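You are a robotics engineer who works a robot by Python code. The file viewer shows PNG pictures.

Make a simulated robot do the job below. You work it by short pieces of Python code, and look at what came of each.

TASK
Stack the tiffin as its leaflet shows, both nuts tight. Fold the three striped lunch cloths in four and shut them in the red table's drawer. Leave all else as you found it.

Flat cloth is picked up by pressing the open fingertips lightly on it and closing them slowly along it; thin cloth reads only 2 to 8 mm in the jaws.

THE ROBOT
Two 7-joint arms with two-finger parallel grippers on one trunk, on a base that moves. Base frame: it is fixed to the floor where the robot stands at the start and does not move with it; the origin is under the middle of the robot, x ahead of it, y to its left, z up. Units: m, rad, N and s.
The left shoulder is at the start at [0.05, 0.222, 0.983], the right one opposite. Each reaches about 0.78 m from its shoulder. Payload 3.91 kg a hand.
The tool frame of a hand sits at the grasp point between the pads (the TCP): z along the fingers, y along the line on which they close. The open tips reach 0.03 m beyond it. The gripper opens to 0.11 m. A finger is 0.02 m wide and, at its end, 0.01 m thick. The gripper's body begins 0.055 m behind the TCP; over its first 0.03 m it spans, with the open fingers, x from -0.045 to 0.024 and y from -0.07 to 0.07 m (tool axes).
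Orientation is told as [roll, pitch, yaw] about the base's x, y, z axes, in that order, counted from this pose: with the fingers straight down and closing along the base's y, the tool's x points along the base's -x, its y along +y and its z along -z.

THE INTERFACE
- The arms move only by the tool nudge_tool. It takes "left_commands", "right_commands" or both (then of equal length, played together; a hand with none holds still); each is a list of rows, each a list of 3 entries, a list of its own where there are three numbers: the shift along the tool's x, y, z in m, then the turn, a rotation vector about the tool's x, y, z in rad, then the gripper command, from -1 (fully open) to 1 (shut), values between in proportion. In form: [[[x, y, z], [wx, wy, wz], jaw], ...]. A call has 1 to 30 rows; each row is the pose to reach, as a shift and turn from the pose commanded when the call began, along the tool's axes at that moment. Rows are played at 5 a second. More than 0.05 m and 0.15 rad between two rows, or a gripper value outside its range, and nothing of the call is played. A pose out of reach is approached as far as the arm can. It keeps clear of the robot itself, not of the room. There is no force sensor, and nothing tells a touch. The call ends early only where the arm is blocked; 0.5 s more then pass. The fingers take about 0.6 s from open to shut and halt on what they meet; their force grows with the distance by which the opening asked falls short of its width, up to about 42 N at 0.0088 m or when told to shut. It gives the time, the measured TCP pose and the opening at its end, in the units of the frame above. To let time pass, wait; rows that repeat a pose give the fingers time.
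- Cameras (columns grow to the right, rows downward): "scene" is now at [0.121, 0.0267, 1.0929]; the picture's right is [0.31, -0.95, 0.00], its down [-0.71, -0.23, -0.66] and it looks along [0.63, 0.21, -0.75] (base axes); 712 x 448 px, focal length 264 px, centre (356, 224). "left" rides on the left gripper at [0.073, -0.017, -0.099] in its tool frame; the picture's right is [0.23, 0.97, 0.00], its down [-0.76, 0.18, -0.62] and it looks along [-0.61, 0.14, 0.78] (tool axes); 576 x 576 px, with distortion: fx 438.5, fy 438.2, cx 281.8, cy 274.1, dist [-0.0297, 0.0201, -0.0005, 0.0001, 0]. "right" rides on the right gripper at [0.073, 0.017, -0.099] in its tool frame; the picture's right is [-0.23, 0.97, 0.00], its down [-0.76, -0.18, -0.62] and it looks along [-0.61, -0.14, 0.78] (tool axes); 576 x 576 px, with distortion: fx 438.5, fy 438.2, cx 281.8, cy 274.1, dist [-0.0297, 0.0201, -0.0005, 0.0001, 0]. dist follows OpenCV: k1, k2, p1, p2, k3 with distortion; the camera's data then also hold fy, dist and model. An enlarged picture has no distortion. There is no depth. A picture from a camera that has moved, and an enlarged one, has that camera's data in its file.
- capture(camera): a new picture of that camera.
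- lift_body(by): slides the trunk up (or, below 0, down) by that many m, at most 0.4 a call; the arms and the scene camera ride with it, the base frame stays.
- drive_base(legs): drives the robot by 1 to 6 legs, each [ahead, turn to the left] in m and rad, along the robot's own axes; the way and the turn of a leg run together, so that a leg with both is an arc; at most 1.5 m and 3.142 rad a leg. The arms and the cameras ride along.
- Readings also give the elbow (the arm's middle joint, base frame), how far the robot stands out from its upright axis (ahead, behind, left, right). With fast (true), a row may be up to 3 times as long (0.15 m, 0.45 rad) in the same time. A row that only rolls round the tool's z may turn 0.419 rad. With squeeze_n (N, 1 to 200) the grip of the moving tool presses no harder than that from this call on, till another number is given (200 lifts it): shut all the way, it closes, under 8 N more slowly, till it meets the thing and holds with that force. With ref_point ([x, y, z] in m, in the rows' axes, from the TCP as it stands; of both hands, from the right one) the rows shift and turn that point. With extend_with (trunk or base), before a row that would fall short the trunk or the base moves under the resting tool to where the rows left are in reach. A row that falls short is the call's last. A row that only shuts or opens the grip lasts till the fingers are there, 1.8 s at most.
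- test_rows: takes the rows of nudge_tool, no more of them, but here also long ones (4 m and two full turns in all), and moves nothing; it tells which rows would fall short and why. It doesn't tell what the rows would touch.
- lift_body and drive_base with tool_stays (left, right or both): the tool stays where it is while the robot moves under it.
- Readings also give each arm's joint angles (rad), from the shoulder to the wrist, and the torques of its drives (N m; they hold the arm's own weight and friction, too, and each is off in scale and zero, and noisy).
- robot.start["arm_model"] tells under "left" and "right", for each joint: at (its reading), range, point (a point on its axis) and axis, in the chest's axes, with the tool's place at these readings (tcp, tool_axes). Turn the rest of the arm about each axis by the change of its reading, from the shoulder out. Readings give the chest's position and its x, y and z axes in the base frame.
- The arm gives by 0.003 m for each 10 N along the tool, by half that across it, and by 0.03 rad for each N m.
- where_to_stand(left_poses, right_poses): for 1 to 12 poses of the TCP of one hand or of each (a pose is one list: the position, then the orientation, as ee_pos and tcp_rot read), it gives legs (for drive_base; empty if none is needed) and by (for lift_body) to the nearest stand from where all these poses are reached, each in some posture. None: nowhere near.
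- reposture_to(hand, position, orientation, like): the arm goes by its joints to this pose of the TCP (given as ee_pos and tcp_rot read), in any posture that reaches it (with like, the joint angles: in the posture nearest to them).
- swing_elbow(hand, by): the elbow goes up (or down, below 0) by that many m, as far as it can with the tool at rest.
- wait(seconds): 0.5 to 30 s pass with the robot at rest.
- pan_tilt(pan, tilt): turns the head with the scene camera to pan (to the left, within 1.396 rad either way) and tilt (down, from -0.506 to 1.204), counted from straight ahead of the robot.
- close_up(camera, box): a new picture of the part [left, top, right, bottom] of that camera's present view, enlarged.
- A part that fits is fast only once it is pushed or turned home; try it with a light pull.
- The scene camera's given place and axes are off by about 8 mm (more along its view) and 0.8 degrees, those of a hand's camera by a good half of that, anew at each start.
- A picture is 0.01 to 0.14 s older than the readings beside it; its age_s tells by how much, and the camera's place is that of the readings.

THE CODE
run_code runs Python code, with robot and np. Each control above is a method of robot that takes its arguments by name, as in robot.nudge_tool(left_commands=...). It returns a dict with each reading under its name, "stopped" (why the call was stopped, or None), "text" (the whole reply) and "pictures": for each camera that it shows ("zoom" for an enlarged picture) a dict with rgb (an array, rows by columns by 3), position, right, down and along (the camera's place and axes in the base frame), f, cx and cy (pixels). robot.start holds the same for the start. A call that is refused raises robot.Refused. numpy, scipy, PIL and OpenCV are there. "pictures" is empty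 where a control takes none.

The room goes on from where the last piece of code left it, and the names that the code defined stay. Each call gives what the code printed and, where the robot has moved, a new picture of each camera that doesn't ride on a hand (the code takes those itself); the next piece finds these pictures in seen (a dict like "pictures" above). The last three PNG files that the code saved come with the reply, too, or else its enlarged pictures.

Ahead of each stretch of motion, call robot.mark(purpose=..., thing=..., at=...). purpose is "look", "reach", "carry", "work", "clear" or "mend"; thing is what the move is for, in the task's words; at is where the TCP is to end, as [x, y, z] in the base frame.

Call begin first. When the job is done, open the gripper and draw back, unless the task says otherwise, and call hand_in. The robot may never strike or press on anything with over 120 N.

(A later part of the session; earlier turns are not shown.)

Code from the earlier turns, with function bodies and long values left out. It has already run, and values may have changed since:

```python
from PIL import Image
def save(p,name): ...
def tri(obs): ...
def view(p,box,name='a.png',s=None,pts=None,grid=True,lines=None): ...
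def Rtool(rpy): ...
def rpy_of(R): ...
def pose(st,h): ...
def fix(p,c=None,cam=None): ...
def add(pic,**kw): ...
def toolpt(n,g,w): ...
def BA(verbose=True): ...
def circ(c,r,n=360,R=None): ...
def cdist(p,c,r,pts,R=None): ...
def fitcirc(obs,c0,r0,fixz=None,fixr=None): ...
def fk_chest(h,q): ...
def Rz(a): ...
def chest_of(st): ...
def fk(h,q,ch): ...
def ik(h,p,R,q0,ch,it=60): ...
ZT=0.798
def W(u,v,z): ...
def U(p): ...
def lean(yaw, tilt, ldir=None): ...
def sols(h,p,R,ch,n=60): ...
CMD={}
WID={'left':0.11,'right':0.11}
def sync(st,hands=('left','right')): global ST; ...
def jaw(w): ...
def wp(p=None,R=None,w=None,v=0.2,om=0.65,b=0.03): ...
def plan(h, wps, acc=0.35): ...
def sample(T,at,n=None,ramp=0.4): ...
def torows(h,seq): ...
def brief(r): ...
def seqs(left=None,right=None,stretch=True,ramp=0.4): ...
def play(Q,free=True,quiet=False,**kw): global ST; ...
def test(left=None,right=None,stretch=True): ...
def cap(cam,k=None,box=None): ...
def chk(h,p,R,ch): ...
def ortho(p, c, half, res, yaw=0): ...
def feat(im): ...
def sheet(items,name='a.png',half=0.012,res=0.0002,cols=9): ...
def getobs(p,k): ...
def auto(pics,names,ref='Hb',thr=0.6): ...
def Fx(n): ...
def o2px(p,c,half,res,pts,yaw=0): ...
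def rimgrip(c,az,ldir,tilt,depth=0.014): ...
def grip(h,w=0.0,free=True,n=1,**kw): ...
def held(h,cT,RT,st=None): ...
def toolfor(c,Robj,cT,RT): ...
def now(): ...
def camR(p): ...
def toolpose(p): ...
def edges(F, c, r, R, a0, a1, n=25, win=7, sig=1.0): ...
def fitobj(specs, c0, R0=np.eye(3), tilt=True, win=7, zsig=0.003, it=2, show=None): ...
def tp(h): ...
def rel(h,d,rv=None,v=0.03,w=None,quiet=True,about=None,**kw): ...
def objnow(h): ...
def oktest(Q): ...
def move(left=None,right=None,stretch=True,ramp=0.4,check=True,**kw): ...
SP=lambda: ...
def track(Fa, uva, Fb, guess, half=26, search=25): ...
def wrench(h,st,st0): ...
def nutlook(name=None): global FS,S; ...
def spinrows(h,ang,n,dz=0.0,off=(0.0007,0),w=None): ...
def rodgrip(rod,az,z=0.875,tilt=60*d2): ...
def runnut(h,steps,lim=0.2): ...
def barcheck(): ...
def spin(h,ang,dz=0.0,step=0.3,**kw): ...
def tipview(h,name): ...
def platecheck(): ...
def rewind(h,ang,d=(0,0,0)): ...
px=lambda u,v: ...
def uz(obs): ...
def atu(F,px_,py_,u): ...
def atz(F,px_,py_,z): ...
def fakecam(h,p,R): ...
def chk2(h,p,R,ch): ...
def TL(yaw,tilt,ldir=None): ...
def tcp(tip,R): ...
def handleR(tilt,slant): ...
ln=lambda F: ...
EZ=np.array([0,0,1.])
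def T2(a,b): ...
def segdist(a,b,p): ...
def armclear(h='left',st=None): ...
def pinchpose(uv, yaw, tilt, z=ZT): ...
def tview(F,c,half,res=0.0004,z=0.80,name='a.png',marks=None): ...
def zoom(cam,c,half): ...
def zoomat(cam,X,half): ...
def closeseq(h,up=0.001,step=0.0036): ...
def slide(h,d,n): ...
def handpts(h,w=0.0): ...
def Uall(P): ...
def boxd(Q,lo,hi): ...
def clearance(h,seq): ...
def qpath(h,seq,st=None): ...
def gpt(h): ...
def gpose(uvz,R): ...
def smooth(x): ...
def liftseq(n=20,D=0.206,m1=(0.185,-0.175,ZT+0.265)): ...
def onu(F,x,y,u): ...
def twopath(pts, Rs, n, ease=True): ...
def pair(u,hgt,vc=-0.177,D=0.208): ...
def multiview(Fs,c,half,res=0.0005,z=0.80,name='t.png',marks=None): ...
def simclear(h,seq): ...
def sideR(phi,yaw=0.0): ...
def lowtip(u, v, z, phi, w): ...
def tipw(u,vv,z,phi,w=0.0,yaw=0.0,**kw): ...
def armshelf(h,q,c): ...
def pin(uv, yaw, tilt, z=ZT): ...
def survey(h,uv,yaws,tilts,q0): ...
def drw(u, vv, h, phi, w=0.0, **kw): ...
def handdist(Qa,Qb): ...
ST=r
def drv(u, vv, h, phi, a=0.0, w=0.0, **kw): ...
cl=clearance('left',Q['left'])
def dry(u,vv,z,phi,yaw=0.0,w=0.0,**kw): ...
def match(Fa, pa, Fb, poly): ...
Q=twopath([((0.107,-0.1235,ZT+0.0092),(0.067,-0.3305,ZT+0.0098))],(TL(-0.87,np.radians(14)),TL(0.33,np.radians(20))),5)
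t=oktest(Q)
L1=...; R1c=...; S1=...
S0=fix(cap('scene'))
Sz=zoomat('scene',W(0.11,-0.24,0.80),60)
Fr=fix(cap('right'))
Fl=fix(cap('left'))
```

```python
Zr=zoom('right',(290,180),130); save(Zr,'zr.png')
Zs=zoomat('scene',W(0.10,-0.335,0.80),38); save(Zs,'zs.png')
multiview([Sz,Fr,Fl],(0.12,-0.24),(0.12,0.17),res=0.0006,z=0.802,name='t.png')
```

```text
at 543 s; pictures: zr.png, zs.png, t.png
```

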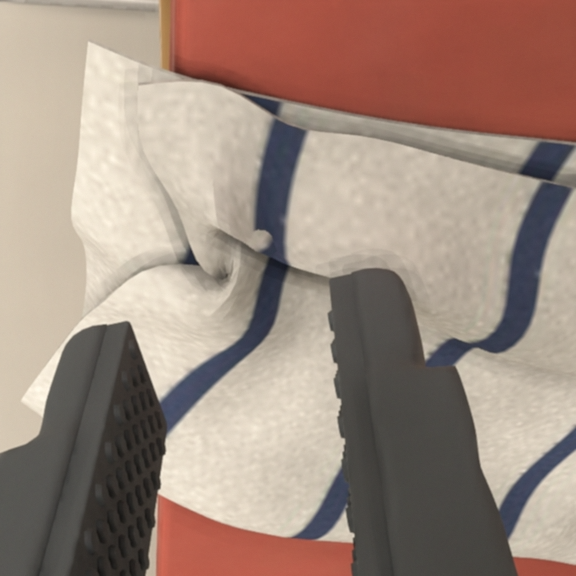

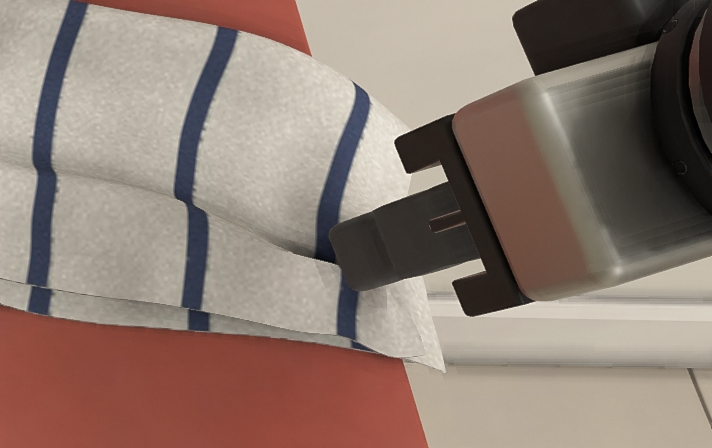

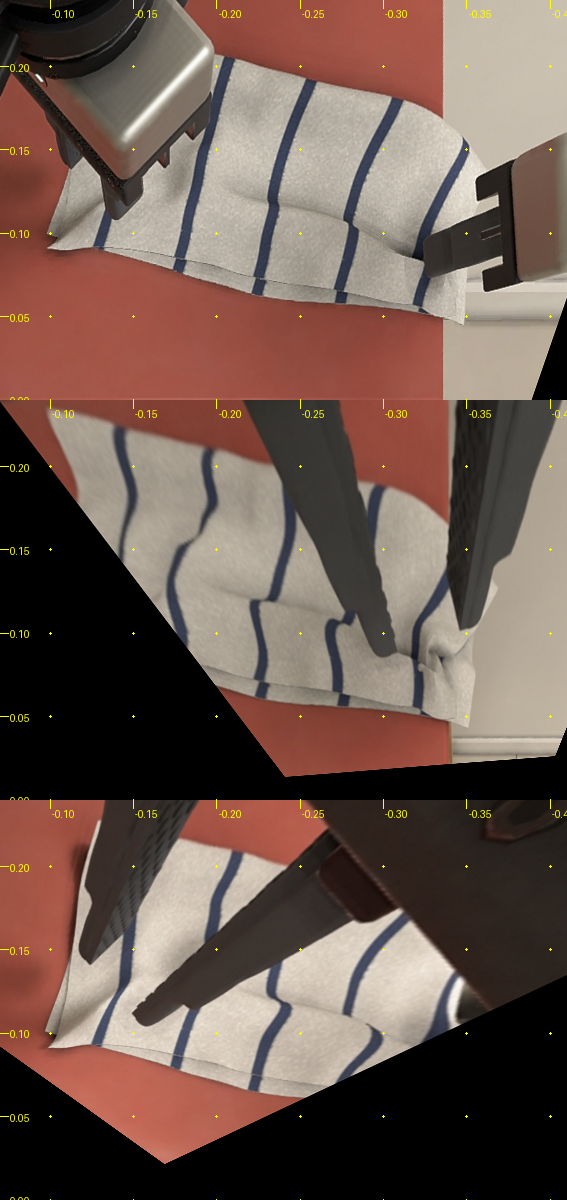

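```python
Zr2=zoom('right',(245,150),60); save(Zr2,'zr.png')
Zs2=zoomat('scene',W(0.085,-0.33,0.80),20); save(Zs2,'zs.png')
print(U(Fr['position']),U(S0['position']))
```

```text
[-0.0414 -0.3441  0.9307] [-0.1751 -0.0826  1.2368]
at 543 s; pictures: zr.png, zs.png
```

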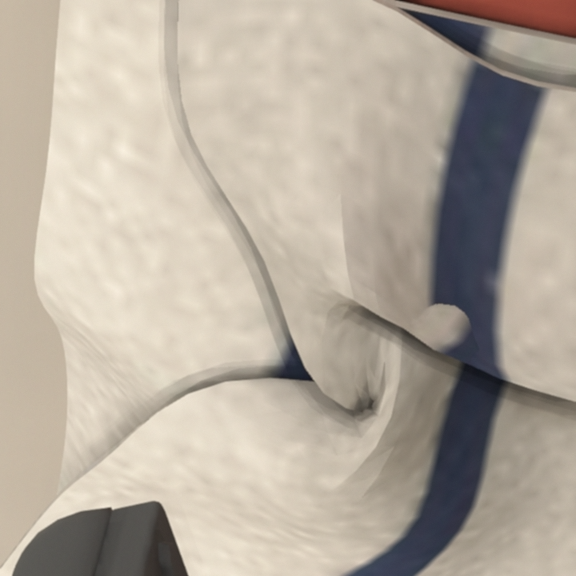

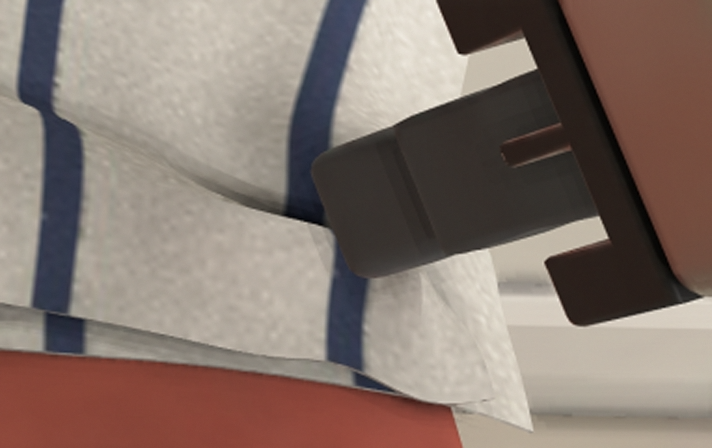

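```python
print(np.round(robot.start['arm_model']['right']['range'],2).tolist())
YS=1.42; TS=np.radians(8)
def spr(c,z,w):
    R=TL(YS,TS); return W(c[0],c[1],z)-R@np.array([0.0097,0,0.0304]),R,w
c0=np.array([0.086,-0.329])
Lw=[wp(W(0.09,-0.09,1.02),TL(-0.7,np.radians(15))), wp(W(0.12,0.02,1.10),TL(-0.6,np.radians(18))), wp(W(0.14,0.14,1.11),TL(-0.6,np.radians(20)))]
p,R,w=spr(c0,0.835,0.036); p2,_,_=spr(c0,0.818,0.036)
Rw=[wp(p,R,w),wp(p2,R,w,v=0.06)]
Q=seqs(Lw,Rw); print(len(Q['right']),oktest(Q))
print(qpath('right',Q['right'])); print(qpath('left',Q['left']))
print(handdist(Q['right'],Q['left']),clearance('right',Q['right']),clearance('left',Q['left']),min(simclear('left',Q['left'])))
```

```text
[[-1.15, 2.97], [-0.4, 2.57], [-2.57, 2.57], [0.03, 2.51], [-2.86, 2.86], [-2.01, 2.01], [-3.0, 3.0]]
13 every row is in reach
maxe=0.0001 qmin=[ 1.68  1.04 -2.14  1.97  1.03 -1.04 -0.53] qmax=[ 1.76  1.27 -2.11  2.28  1.56 -0.95  0.82] end=[ 1.73  1.04 -2.14  1.97  1.55 -1.02 -0.53]
maxe=0.0001 qmin=[ 1.44  0.24 -1.72  1.72  1.27 -1.59  0.34] qmax=[ 1.8   1.   -1.34  1.94  1.71 -1.22  0.85] end=[ 1.78  1.   -1.34  1.9   1.71 -1.59  0.34]
0.07 {'shelf': 0.188, 'tiffin': 0.369, 'table': 0.103, 'wall': 0.305, 'front': 0.156} {'shelf': 0.121, 'tiffin': 0.076, 'table': 0.123, 'wall': 0.268, 'front': 0.198} 0.088
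at 543 s; pictures: scene
```

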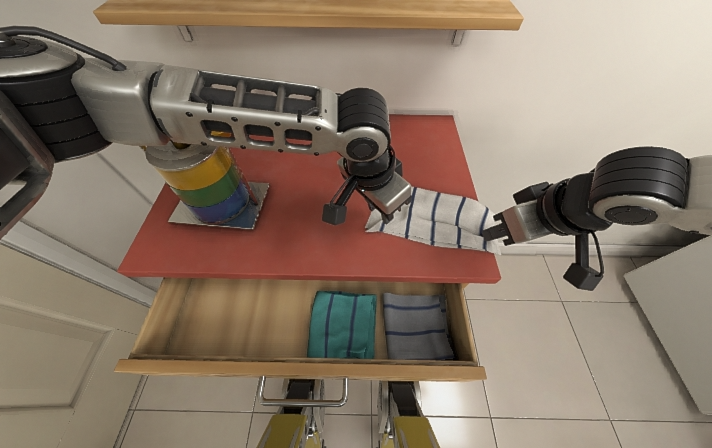

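```python
robot.mark(purpose="reach",thing="white striped lunch cloth (pleat at its right end)",at=[float(x) for x in spr(c0,0.798,0.036)[0]])
r=play(Q)
ST0=r
Fr1=zoom('right',(290,200),170); save(Fr1,'zr.png')
Zs1=zoomat('scene',W(0.11,-0.32,0.80),42); save(Zs1,'zs.png')
multiview([Zs1,Fr1],(0.11,-0.31),(0.09,0.09),res=0.0004,z=0.802,name='t.png',marks=[(0.063,-0.3255),(0.109,-0.3325)])
```

```text
left rows 13 err mm [-0.2 -1.6  2.6] mrad [ 6.  0. -8.]
right rows 13 err mm [ 0.8  0.6 -1.5] mrad [ 0.  4. -2.]
t=546.2 stopped=None
 left p=[0.5893 0.3029 1.1126] rpy=[ 0.005 -0.345 -0.669] w=0.0279 q=[ 1.78  0.99 -1.33  1.9   1.7  -1.6   0.34] elbow=[0.39 0.56 1.19]
 right p=[ 0.5099 -0.1546  0.848 ] rpy=[ 0.004 -0.139  1.358] w=0.0354 q=[ 1.69  1.05 -2.1   1.96  1.54 -1.04 -0.53] elbow=[ 0.32 -0.37  1.15]
at 546 s; pictures: scene, zr.png, zs.png, t.png
```

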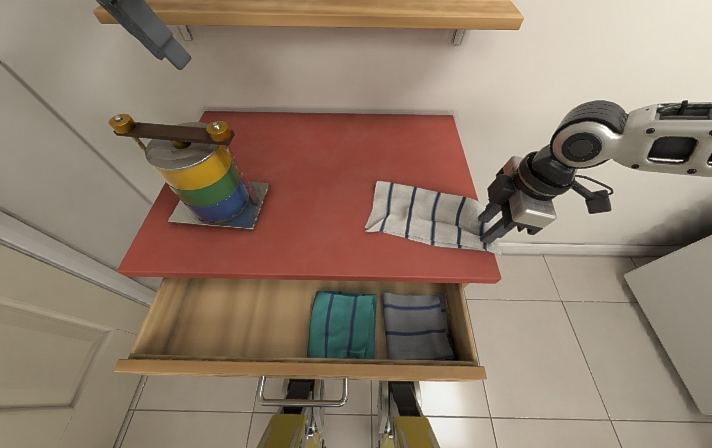

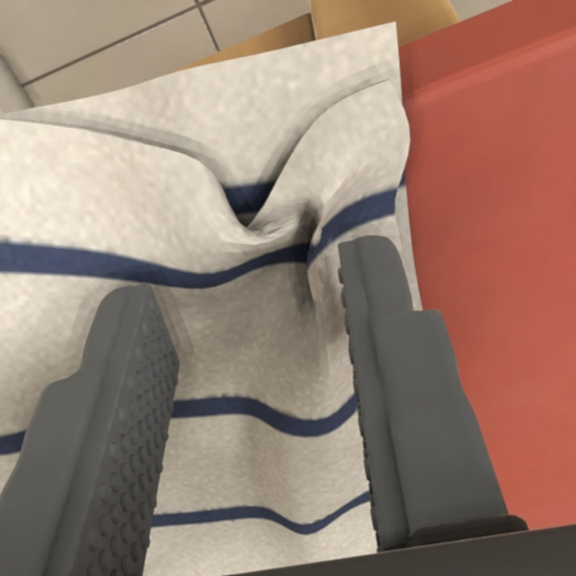

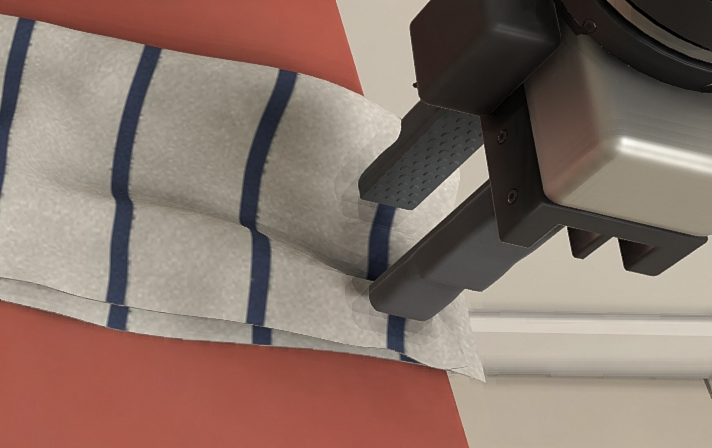

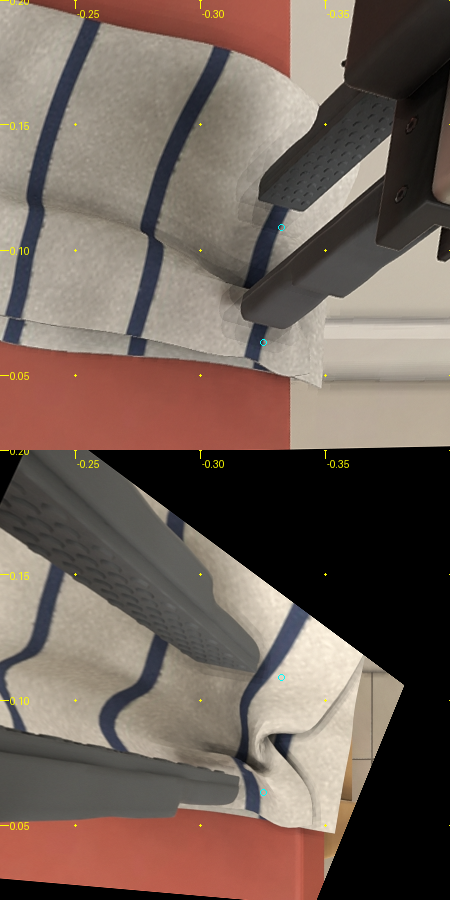

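```python
c1=np.array([0.085,-0.329]); dS=np.array([np.sin(YS),-np.cos(YS)])
robot.mark(purpose="work",thing="white striped lunch cloth (smooth the pleat)",at=[float(x) for x in spr(c1+dS*0.012,0.798,0.066)[0]])
p,R,w=spr(c1,0.7985,0.036)
r=move(right=[wp(p,R,w,v=0.04)],free=False)
print(np.round(wrench('right',r,ST0),1), U(pose(r,'right')[0]+pose(r,'right')[1]@np.array([0.0097,0,0.0304])))
Fr1=zoom('right',(290,200),170); save(Fr1,'zr.png')
```

```text
right rows 5 err mm [-0.7  0.5  2.5] mrad [ 0.  4. -2.]
t=547.5 stopped=None
 left p=[0.5892 0.3027 1.1124] rpy=[ 0.006 -0.343 -0.668] w=0.0279 q=[ 1.78  0.99 -1.34  1.91  1.7  -1.59  0.34] elbow=[0.38 0.56 1.19]
 right p=[ 0.5074 -0.1547  0.8325] rpy=[ 0.004 -0.139  1.358] w=0.0353 q=[ 1.66  1.03 -2.12  1.95  1.51 -0.99 -0.52] elbow=[ 0.32 -0.36  1.15]
[ 1.2 -0.7  2.4  0.   0.  -0. ] [ 0.0842 -0.3286  0.801 ]
at 548 s; pictures: scene, zr.png
```

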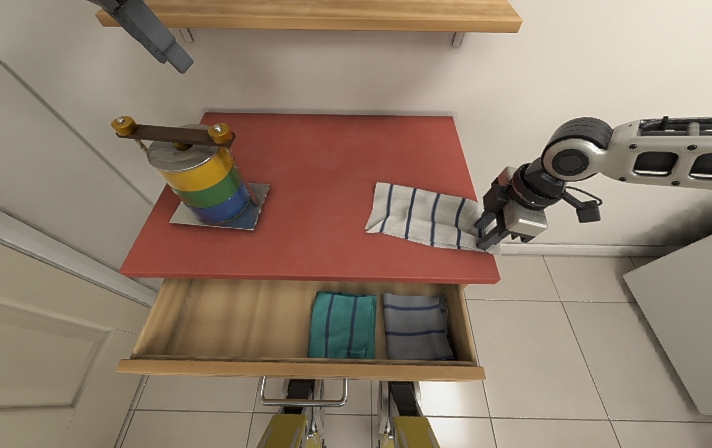

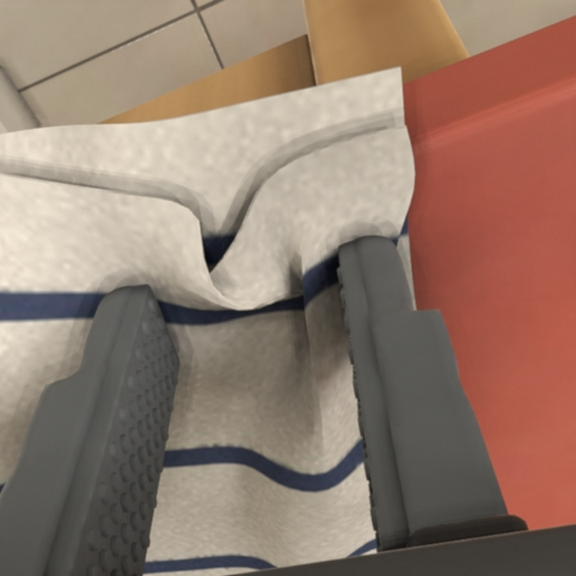

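```python
N=7
seq=[spr(c1+dS*0.011*(i+1)/N,0.798,0.036+0.028*(i+1)/N) for i in range(N)]
r=play({'right':seq},free=False)
print(np.round(wrench('right',r,ST0),1), U(pose(r,'right')[0]+pose(r,'right')[1]@np.array([0.0097,0,0.0304])))
Fr1=zoom('right',(290,220),220); save(Fr1,'zr.png')
Zs1=zoomat('scene',W(0.11,-0.30,0.80),48); save(Zs1,'zs.png')
```

```text
right rows 7 err mm [-1.1  1.8  3.9] mrad [ 2.  5. -1.]
t=549.4 stopped=None
 left p=[0.589  0.303  1.1129] rpy=[ 0.007 -0.345 -0.666] w=0.0279 q=[ 1.78  0.99 -1.34  1.9   1.7  -1.59  0.34] elbow=[0.38 0.56 1.19]
 right p=[ 0.5177 -0.1557  0.8334] rpy=[ 0.005 -0.141  1.359] w=0.0641 q=[ 1.65  1.02 -2.11  1.9   1.53 -0.99 -0.55] elbow=[ 0.33 -0.36  1.15]
[-1.9 -0.1  5.5 -0.1 -0.3 -0.2] [ 0.0945 -0.3289  0.8019]
at 549 s; pictures: scene, zr.png, zs.png
```

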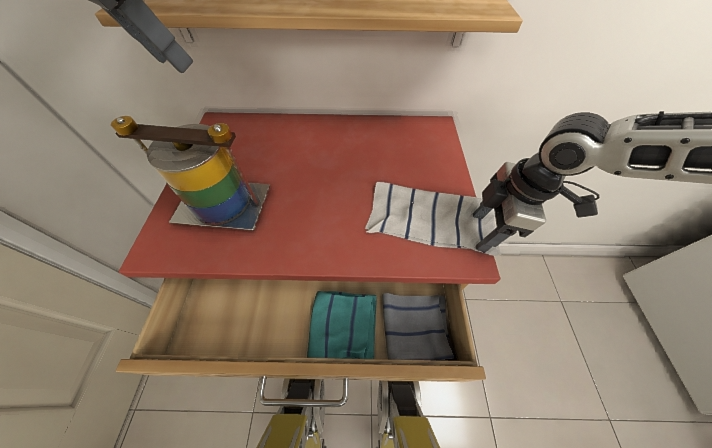

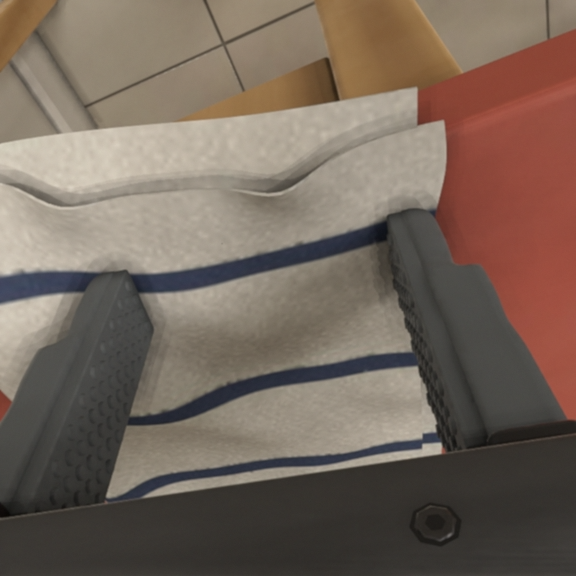

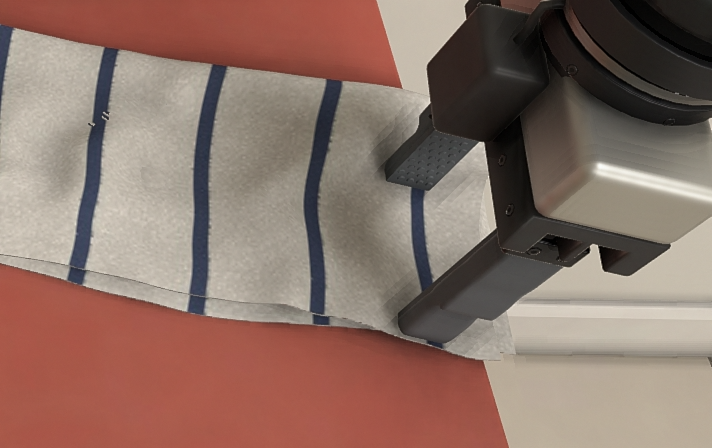

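```python
def lowy(u,v,z,phi,w,yaw):
    R=Rz(yaw)@sideR(phi); return W(u,v,z)+R[:,1]*w/2-0.0304*R[:,2],R,w
YW=-0.15; u_=0.110
sync(r,('right',))
p0,R0=CMD['right']
pl,Rl,wl=lowy(u_,-0.382,0.787,58,0.05,YW)
pm,Rm,_=lowy(u_,-0.388,0.83,45,0.05,YW+0.15)
Rw=[wp(p0+EZ*0.03,R0,0.064,v=0.12,b=0.015),wp(pm,Rm,0.05,b=0.02,om=0.7),wp(pl,Rl,wl,v=0.12)]
Q=seqs(None,Rw); print(len(Q['right']),oktest(Q)); print(qpath('right',Q['right'])); print(clearance('right',Q['right']))
for p,R,w in Q['right']:
    T=Uall(p+handpts('right',w)[:8]@R.T); print(np.round(T[:,2].min(),3),np.round(T[np.argmin(T[:,2])],3))
```

```text
17 every row is in reach
maxe=0.0002 qmin=[ 1.23  1.02 -2.1   1.37  1.54 -1.09 -0.56] qmax=[ 1.7   1.25 -1.9   1.93  2.84 -1.   -0.21] end=[ 1.23  1.23 -1.9   1.37  2.84 -1.01 -0.48]
{'shelf': 0.145, 'tiffin': 0.393, 'table': 0.093, 'wall': 0.275, 'front': 0.187}
0.807 [ 0.137 -0.336  0.807]
0.823 [ 0.137 -0.337  0.823]
0.828 [ 0.136 -0.343  0.828]
0.827 [ 0.132 -0.35   0.827]
0.826 [ 0.129 -0.357  0.826]
0.824 [ 0.125 -0.364  0.824]
0.822 [ 0.121 -0.37   0.822]
0.821 [ 0.118 -0.376  0.821]
0.82 [ 0.114 -0.381  0.82 ]
0.82 [ 0.11  -0.385  0.82 ]
0.82 [ 0.107 -0.388  0.82 ]
0.819 [ 0.104 -0.39   0.819]
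0.818 [ 0.101 -0.391  0.818]
0.814 [ 0.099 -0.392  0.814]
0.797 [ 0.099 -0.39   0.797]
0.782 [ 0.099 -0.387  0.782]
0.778 [ 0.119 -0.389  0.778]
at 549 s; pictures: scene
```

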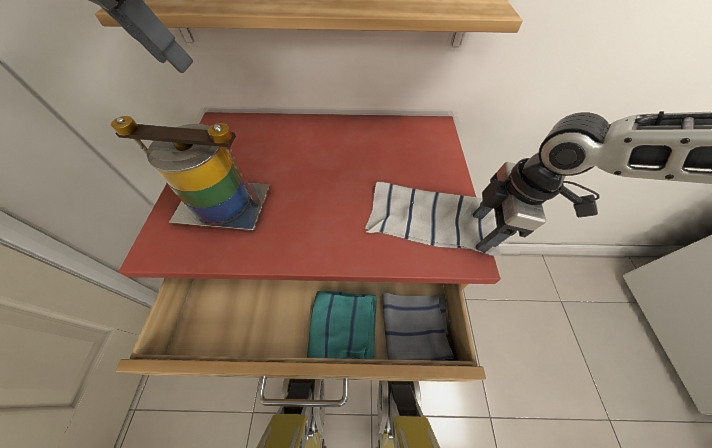

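```python
YW=-0.12
pl,Rl,wl=lowy(u_,-0.382,0.787,58,0.05,YW)
pm,Rm,_=lowy(u_,-0.388,0.83,45,0.05,YW+0.15)
Rw=[wp(p0+EZ*0.03,R0,0.064,v=0.12,b=0.015),wp(pm,Rm,0.05,b=0.02,om=0.7),wp(pl,Rl,wl,v=0.12)]
robot.mark(purpose="reach",thing="white striped lunch cloth (right end of the strip)",at=[float(x) for x in lowy(u_,-0.343,0.802,58,0,YW)[0]])
r=move(right=Rw)
Fr1=zoom('right',(290,190),190); save(Fr1,'zr.png')
Zs1=zoomat('scene',W(0.12,-0.27,0.80),55); save(Zs1,'zs.png')
multiview([Zs1,Fr1],(0.13,-0.24),(0.11,0.17),res=0.0005,z=0.802,name='t.png',marks=[(u_,-0.343)])
```

```text
right rows 17 err mm [ 2.2 -2.7 -1.7] mrad [-4. -2. -2.]
t=553.3 stopped=None
 left p=[0.5894 0.3029 1.1125] rpy=[ 0.007 -0.345 -0.666] w=0.0279 q=[ 1.81  0.99 -1.36  1.9   1.71 -1.59  0.34] elbow=[0.38 0.56 1.19]
 right p=[ 0.5288 -0.2299  0.8226] rpy=[ 1.009 -0.003 -0.181] w=0.0502 q=[ 1.18  1.22 -1.82  1.35  2.79 -1.05 -0.45] elbow=[ 0.26 -0.39  1.09]
at 553 s; pictures: scene, zr.png, zs.png, t.png
```

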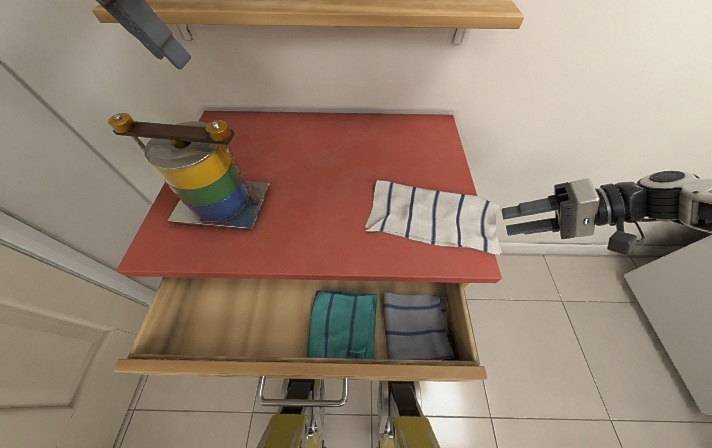

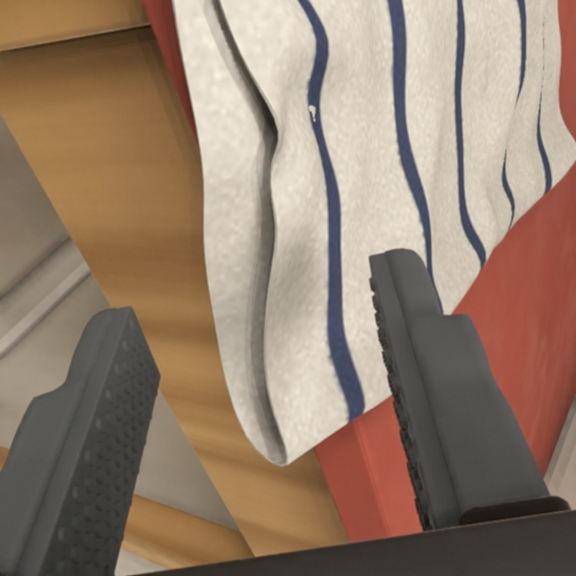

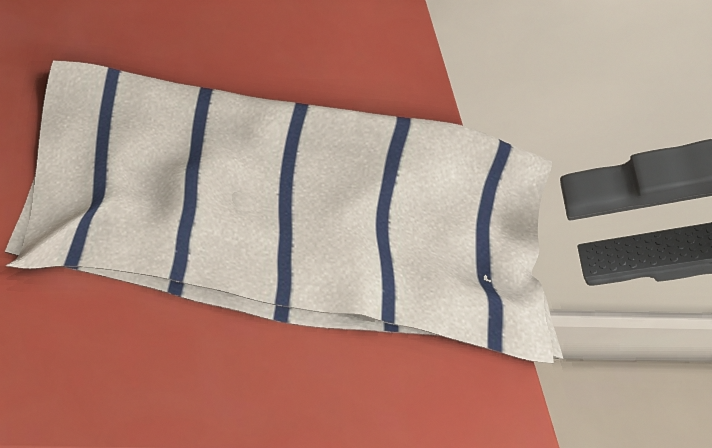

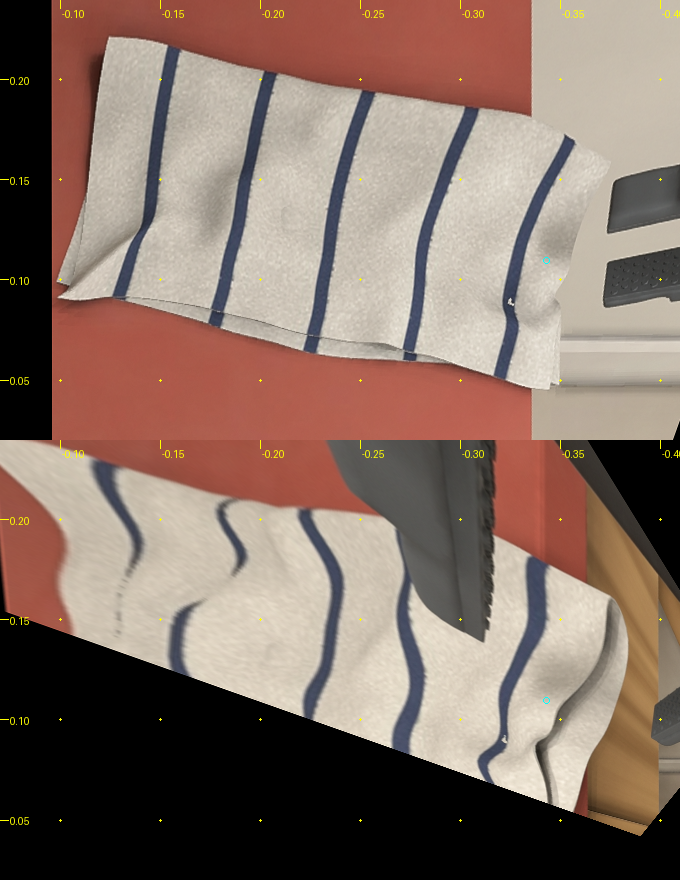

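```python
print(U(Fr1['position']))
for nm,px in [('under',(204,200)),('under',(208,260)),('under',(216,320)),('top',(273,200)),('top',(271,260)),('top',(266,330))]:
    print(nm,px,[np.round(onu(Fr1,*px,uu),4).tolist() for uu in (0.10,0.11,0.12)])
for px in [(273,200),(271,260),(266,330),(285,463)]:
    print(px,match(Fr1,px,Zs1,[(552,162),(545,185),(538,220),(538,262),(532,275)]))
```

```text
[ 0.0299 -0.4582  0.8927]
under (204, 200) [[0.1, -0.3454, 0.7798], [0.11, -0.3293, 0.7636], [0.12, -0.3132, 0.7475]]
under (208, 260) [[0.1, -0.3689, 0.7977], [0.11, -0.3562, 0.7841], [0.12, -0.3435, 0.7705]]
under (216, 320) [[0.1, -0.3869, 0.8123], [0.11, -0.3767, 0.8008], [0.12, -0.3665, 0.7893]]
top (273, 200) [[0.1, -0.3449, 0.8005], [0.11, -0.3287, 0.7873], [0.12, -0.3125, 0.7741]]
top (271, 260) [[0.1, -0.3673, 0.8134], [0.11, -0.3543, 0.802], [0.12, -0.3413, 0.7907]]
top (266, 330) [[0.1, -0.3876, 0.8245], [0.11, -0.3775, 0.8148], [0.12, -0.3674, 0.805]]
(273, 200) (array([ 0.0967, -0.3502,  0.8048]), 0.0)
(271, 260) (array([ 0.1096, -0.3548,  0.8025]), 0.0)
(266, 330) (array([ 0.1262, -0.3611,  0.7989]), 0.0)
(285, 463) (array([ 0.1596, -0.376 ,  0.8019]), 0.0006)
at 553 s; pictures: none, as the robot has not moved
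```

```python
u_=0.107; PH=64
def LW(v,z,w,**kw):
    p,R,w=lowy(u_,v,z,PH,w,YW); return wp(p,R,w,**kw)
Q=seqs(None,[LW(-0.372,0.767,0.056,v=0.08,b=0.008),LW(-0.3435,0.768,0.056,v=0.06)])
cl=[lowy(u_,-0.3435,z,PH,w,YW) for z,w in zip([.774,.781,.788,.794,.798,.801,.802,.8025],[.050,.043,.035,.027,.019,.012,.006,0.0])]
print(oktest({'right':Q['right']+cl}),qpath('right',Q['right']+cl),clearance('right',Q['right']+cl))
```

```text
Traceback (most recent call last):
  File "code226", line 4, in <module>
    Q=seqs(None,[LW(-0.372,0.767,0.056,v=0.08,b=0.008),LW(-0.3435,0.768,0.056,v=0.06)])
                 ~~^^^^^^^^^^^^^^^^^^^^^^^^^^^^^^^^^^^
TypeError: LW() got multiple values for argument 'v'
at 553 s; pictures: none, as the robot has not moved
```

```python
def LW(vv,z,w,**kw):
    p,R,w=lowy(u_,vv,z,PH,w,YW); return wp(p,R,w,**kw)
Q=seqs(None,[LW(-0.372,0.767,0.056,v=0.08,b=0.008),LW(-0.3435,0.768,0.056,v=0.06)])
cl=[lowy(u_,-0.3435,z,PH,w,YW) for z,w in zip([.774,.781,.788,.794,.798,.801,.802,.8025],[.050,.043,.035,.027,.019,.012,.006,0.0])]
print(oktest({'right':Q['right']+cl}),qpath('right',Q['right']+cl),clearance('right',Q['right']+cl))
```

```text
every row is in reach maxe=0.0001 qmin=[ 0.96  1.16 -1.81  1.29  2.82 -1.1  -0.54] qmax=[ 1.16  1.21 -1.62  1.38  2.84 -1.03 -0.48] end=[ 0.98  1.19 -1.62  1.35  2.83 -1.06 -0.5 ] {'shelf': 0.212, 'tiffin': 0.419, 'table': 0.074, 'wall': 0.314, 'front': 0.191}
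at 553 s; pictures: scene
```

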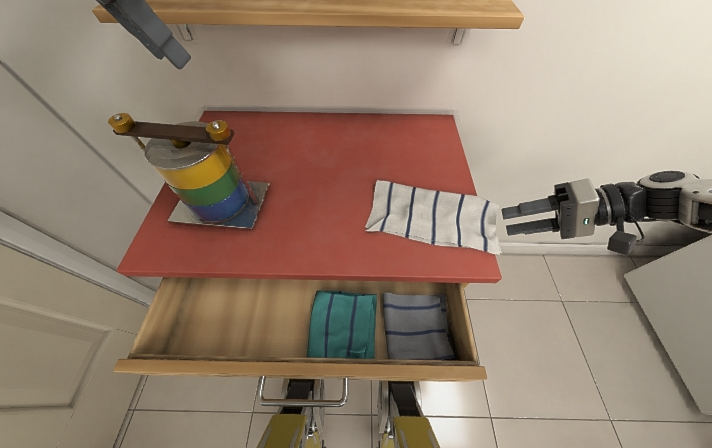

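```python
r=play(Q,free=False)
p,R=pose(r,'right'); print('low tip',U(p-R[:,1]*r['right_grip_width']/2+0.0304*R[:,2]))
Fr1=zoom('right',(290,190),190); save(Fr1,'zr.png')
Zs1=zoomat('scene',W(0.11,-0.33,0.80),36); save(Zs1,'zs.png')
```

```text
right rows 6 err mm [-1.1  1.4 -1.4] mrad [ 3. -6.  7.]
t=555.0 stopped=None
 left p=[0.5894 0.3028 1.1127] rpy=[ 0.007 -0.345 -0.666] w=0.0279 q=[ 1.81  0.99 -1.36  1.9   1.71 -1.59  0.34] elbow=[0.38 0.56 1.19]
 right p=[ 0.5243 -0.1896  0.8051] rpy=[ 1.121 -0.005 -0.172] w=0.0557 q=[ 0.92  1.16 -1.56  1.35  2.8  -1.03 -0.5 ] elbow=[ 0.26 -0.38  1.06]
low tip [ 0.1059 -0.3419  0.7668]
at 555 s; pictures: scene, zr.png, zs.png
```

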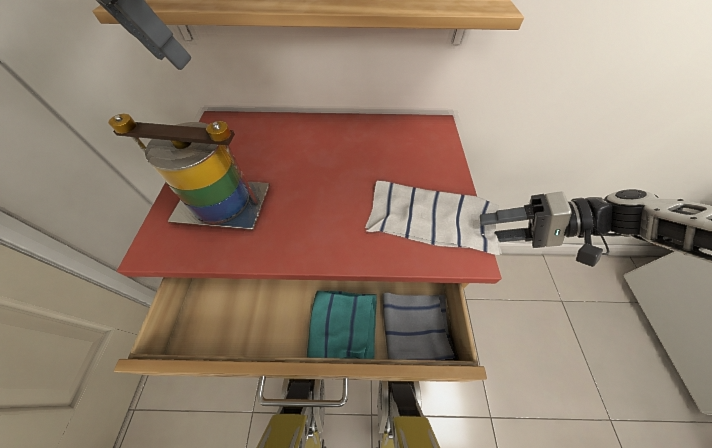

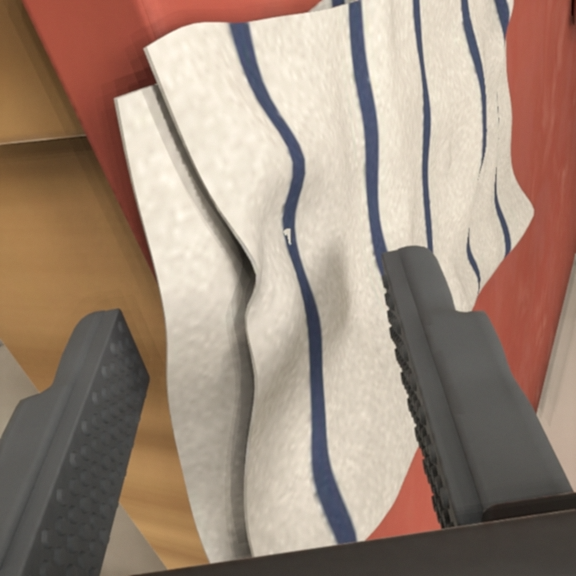

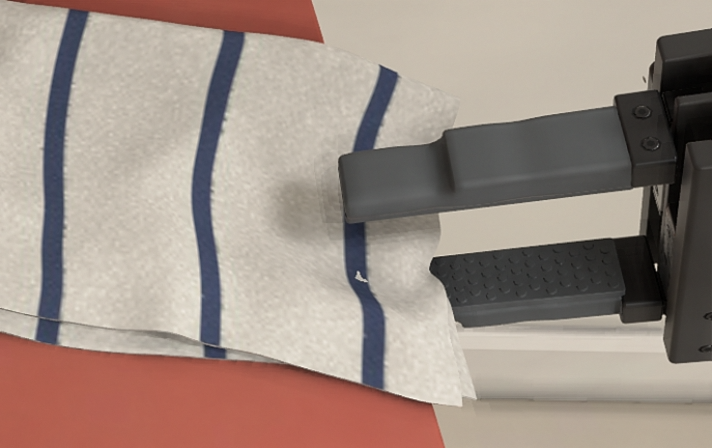

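```python
r=play({'right':cl},free=False)
p,R=pose(r,'right'); print('tip',U(p+0.0304*R[:,2]))
Fr1=zoom('right',(290,220),150); save(Fr1,'zr.png')
Zs1=zoomat('scene',W(0.11,-0.33,0.80),36); save(Zs1,'zs.png')
```

```text
right rows 8 err mm [-0.5 -0.4  0.9] mrad [ 8. -7.  6.]
t=557.0 stopped=None
 left p=[0.5892 0.3029 1.1127] rpy=[ 0.007 -0.345 -0.666] w=0.0279 q=[ 1.81  0.99 -1.36  1.9   1.71 -1.59  0.34] elbow=[0.38 0.56 1.19]
 right p=[ 0.5227 -0.2035  0.8167] rpy=[ 1.126 -0.006 -0.173] w=0.0022 q=[ 0.72  1.18 -1.25  1.35  2.66 -1.11 -0.41] elbow=[ 0.25 -0.38  1.05]
tip [ 0.1065 -0.3438  0.8036]
at 557 s; pictures: scene, zr.png, zs.png
```

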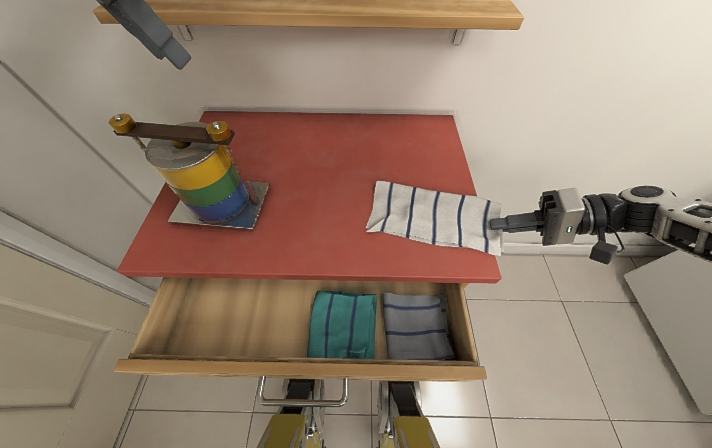

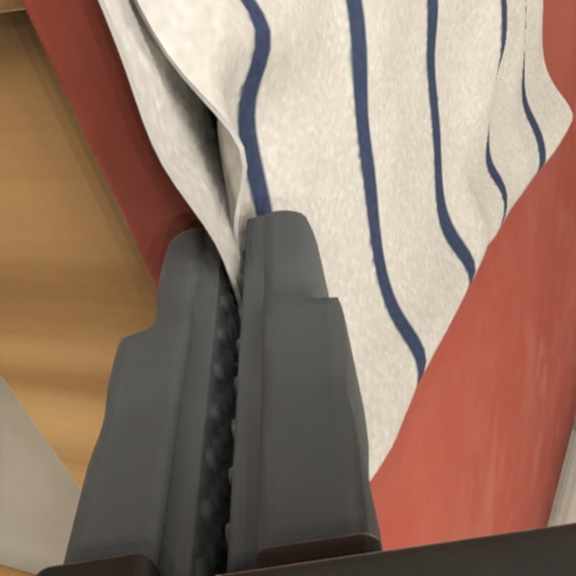

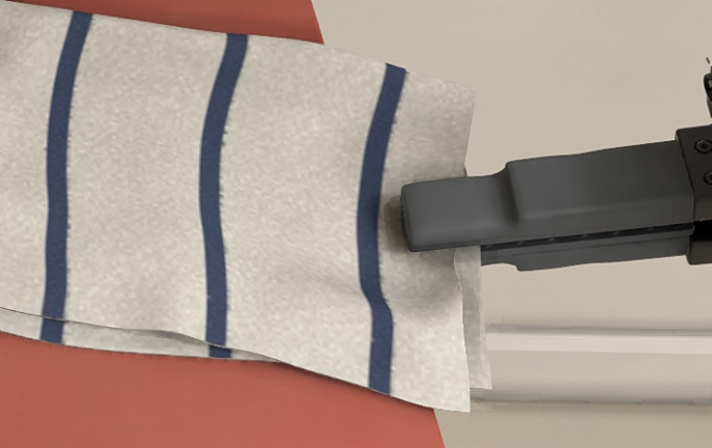

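```python
robot.mark(purpose="work",thing="white striped lunch cloth (second fold)",at=[float(x) for x in tipw(u_,-0.341,0.823,58)['p']])
Rw=[dry(u_,-0.352,0.84,56,-0.12,v=0.12),dry(u_-0.003,-0.39,0.95,45,-0.07),dry(u_,-0.415,1.035,38,0.0),tipw(u_,-0.405,0.985,36,v=0.12)]
Q=seqs(None,Rw); print(len(Q['right']),oktest(Q),qpath('right',Q['right']),clearance('right',Q['right']))
r=play(Q)
Zs1=zoomat('scene',W(0.11,-0.39,0.87),70); save(Zs1,'zs.png')
Fr1=fix(cap('right')); save(Fr1,'zr.png')
```

```text
12 every row is in reach maxe=0.0002 qmin=[ 0.73  1.2  -1.28  1.38  2.12 -1.63 -0.37] qmax=[ 1.32  1.41 -1.1   1.64  2.64 -1.06  0.3 ] end=[ 1.26  1.36 -1.14  1.62  2.12 -1.53  0.28] {'shelf': 0.166, 'tiffin': 0.445, 'table': 0.093, 'wall': 0.313, 'front': 0.206}
right rows 12 err mm [-1.3 -1.6 -0.5] mrad [ 4. -3.  3.]
t=559.6 stopped=None
 left p=[0.5894 0.3027 1.1128] rpy=[ 0.007 -0.345 -0.666] w=0.0279 q=[ 1.81  0.99 -1.36  1.9   1.71 -1.59  0.34] elbow=[0.38 0.56 1.19]
 right p=[ 0.5221 -0.257   1.0091] rpy=[ 0.632 -0.003 -0.056] w=0.0020 q=[ 1.19  1.36 -1.06  1.63  2.11 -1.54  0.28] elbow=[ 0.23 -0.4   1.12]
at 560 s; pictures: scene, zs.png, zr.png
```

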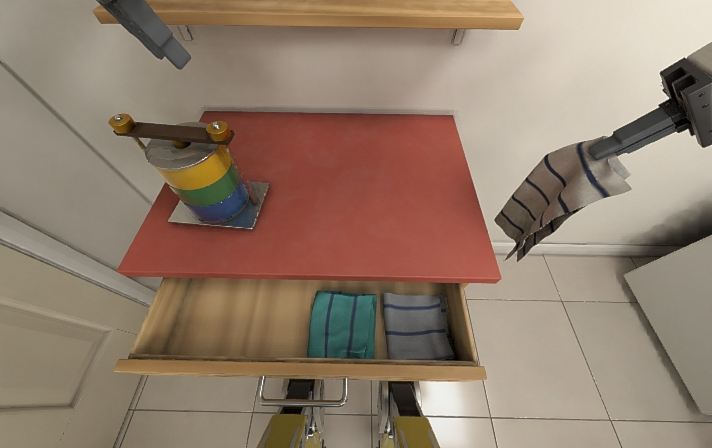

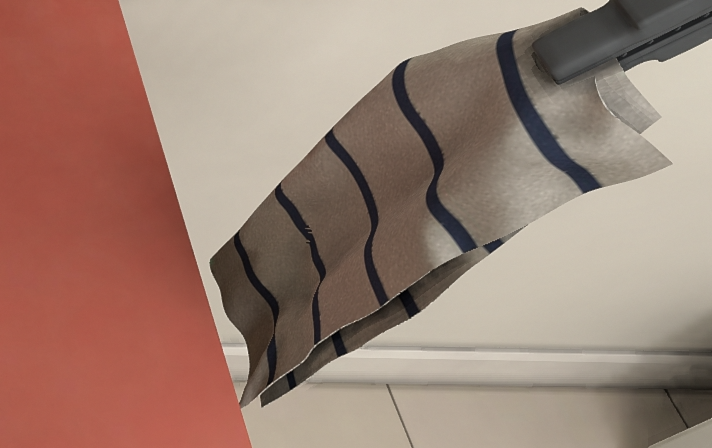

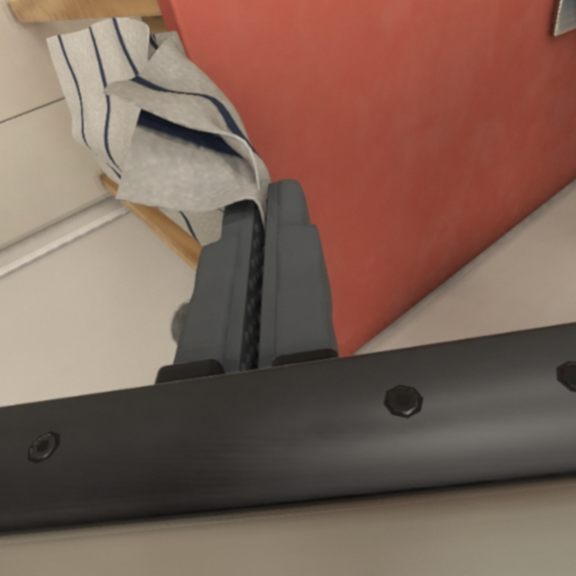

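```python
Rw=[tipw(u_,-0.365,0.957,34,v=0.15),tipw(u_,-0.29,0.92,28,v=0.15),tipw(u_,-0.215,0.893,20,v=0.13),tipw(u_,-0.149,0.858,15,v=0.10)]
Q=seqs(None,Rw); print(len(Q['right']),oktest(Q),qpath('right',Q['right']),clearance('right',Q['right']))
r=play(Q)
Zs1=zoomat('scene',W(0.11,-0.27,0.81),55); save(Zs1,'zs.png')
Fr1=fix(cap('right')); save(Fr1,'zr.png')
multiview([Zs1,Fr1],(0.11,-0.25),(0.10,0.14),res=0.0005,z=0.802,name='t.png')
```

```text
14 every row is in reach maxe=0.0001 qmin=[ 1.15  0.66 -1.37  1.64  1.39 -1.53  0.29] qmax=[ 1.21  1.36 -1.06  1.94  2.1  -1.33  1.17] end=[ 1.21  0.66 -1.37  1.87  1.39 -1.39  1.17] {'shelf': 0.166, 'tiffin': 0.208, 'table': 0.124, 'wall': 0.313, 'front': 0.235}
right rows 14 err mm [-0.8  1.6 -0.8] mrad [-4. -2. -2.]
t=565.1 stopped=None
 left p=[0.5894 0.3027 1.1127] rpy=[ 0.007 -0.345 -0.666] w=0.0279 q=[ 1.8   0.99 -1.36  1.9   1.71 -1.59  0.34] elbow=[0.38 0.56 1.19]
 right p=[0.5383 0.0117 0.8866] rpy=[ 0.258 -0.002 -0.061] w=0.0020 q=[ 1.24  0.66 -1.41  1.88  1.4  -1.36  1.19] elbow=[ 0.4  -0.29  1.07]
at 565 s; pictures: scene, zs.png, zr.png, t.png
```

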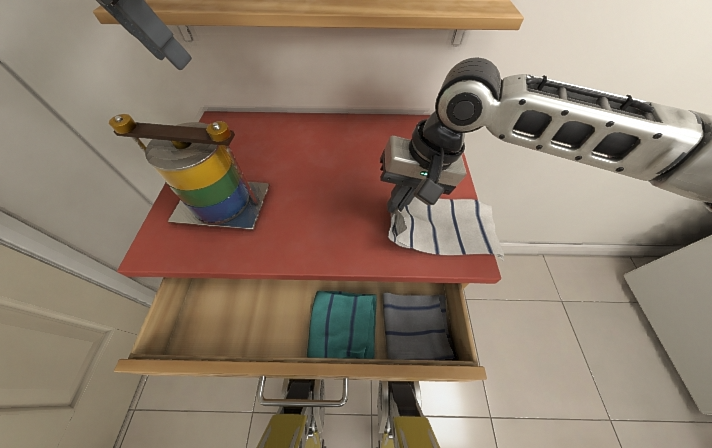

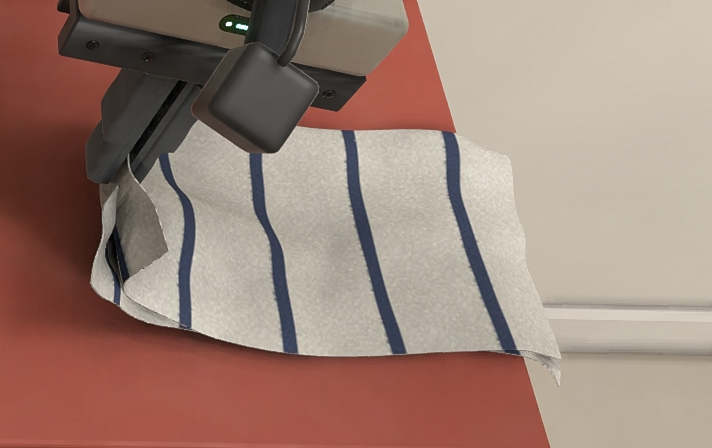

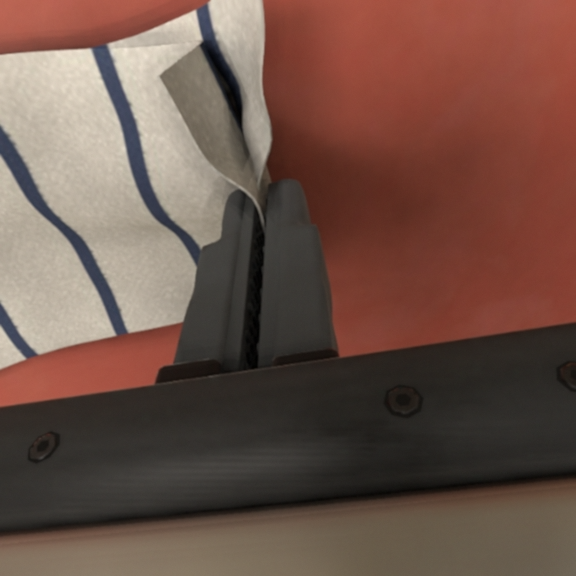

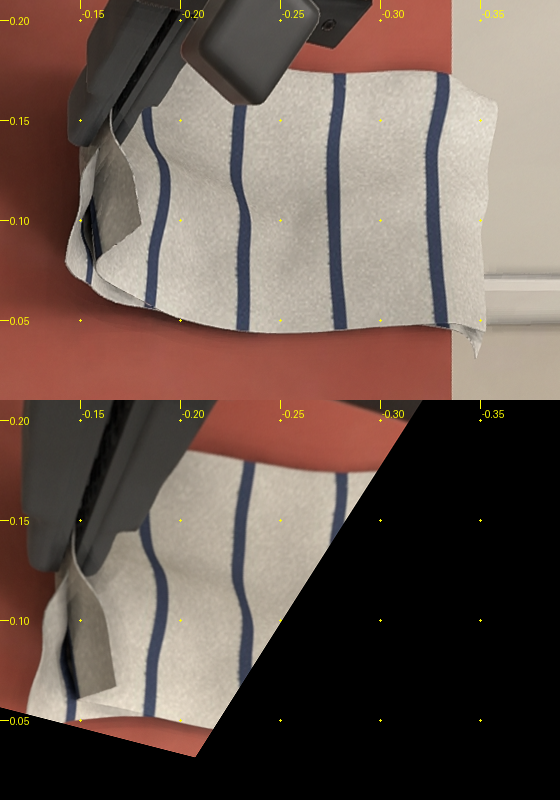

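```python
u_=0.108
Rw=[tipw(u_,-0.19,0.88,25,v=0.14),tipw(u_,-0.258,0.876,40,v=0.14),tipw(u_,-0.314,0.848,53,v=0.12),tipw(u_,-0.341,0.823,58,v=0.08)]
Q=seqs(None,Rw); print(len(Q['right']),oktest(Q),qpath('right',Q['right']),clearance('right',Q['right']))
r=play(Q)
Zs1=zoomat('scene',W(0.11,-0.30,0.81),42); save(Zs1,'zs.png')
Fr1=zoom('right',(290,200),200); save(Fr1,'zr.png')
multiview([Zs1,Fr1],(0.11,-0.29),(0.09,0.10),res=0.0004,z=0.805,name='t.png')
```

```text
12 every row is in reach maxe=0.0002 qmin=[ 0.73  0.69 -1.4   1.39  1.42 -1.35 -0.22] qmax=[ 1.23  1.2  -1.11  1.92  2.41 -1.08  1.16] end=[ 0.73  1.16 -1.11  1.39  2.41 -1.21 -0.22] {'shelf': 0.165, 'tiffin': 0.215, 'table': 0.092, 'wall': 0.312, 'front': 0.226}
right rows 12 err mm [ 0.4  0.2 -1.1] mrad [ 3. -1.  3.]
t=568.0 stopped=None
 left p=[0.5894 0.3027 1.1127] rpy=[ 0.007 -0.345 -0.666] w=0.0279 q=[ 1.81  0.99 -1.36  1.9   1.71 -1.59  0.34] elbow=[0.38 0.56 1.19]
 right p=[ 0.5281 -0.1993  0.838 ] rpy=[ 1.015 -0.001 -0.056] w=0.0020 q=[ 0.73  1.16 -1.11  1.39  2.41 -1.21 -0.23] elbow=[ 0.25 -0.38  1.05]
at 568 s; pictures: scene, zs.png, zr.png, t.png
```

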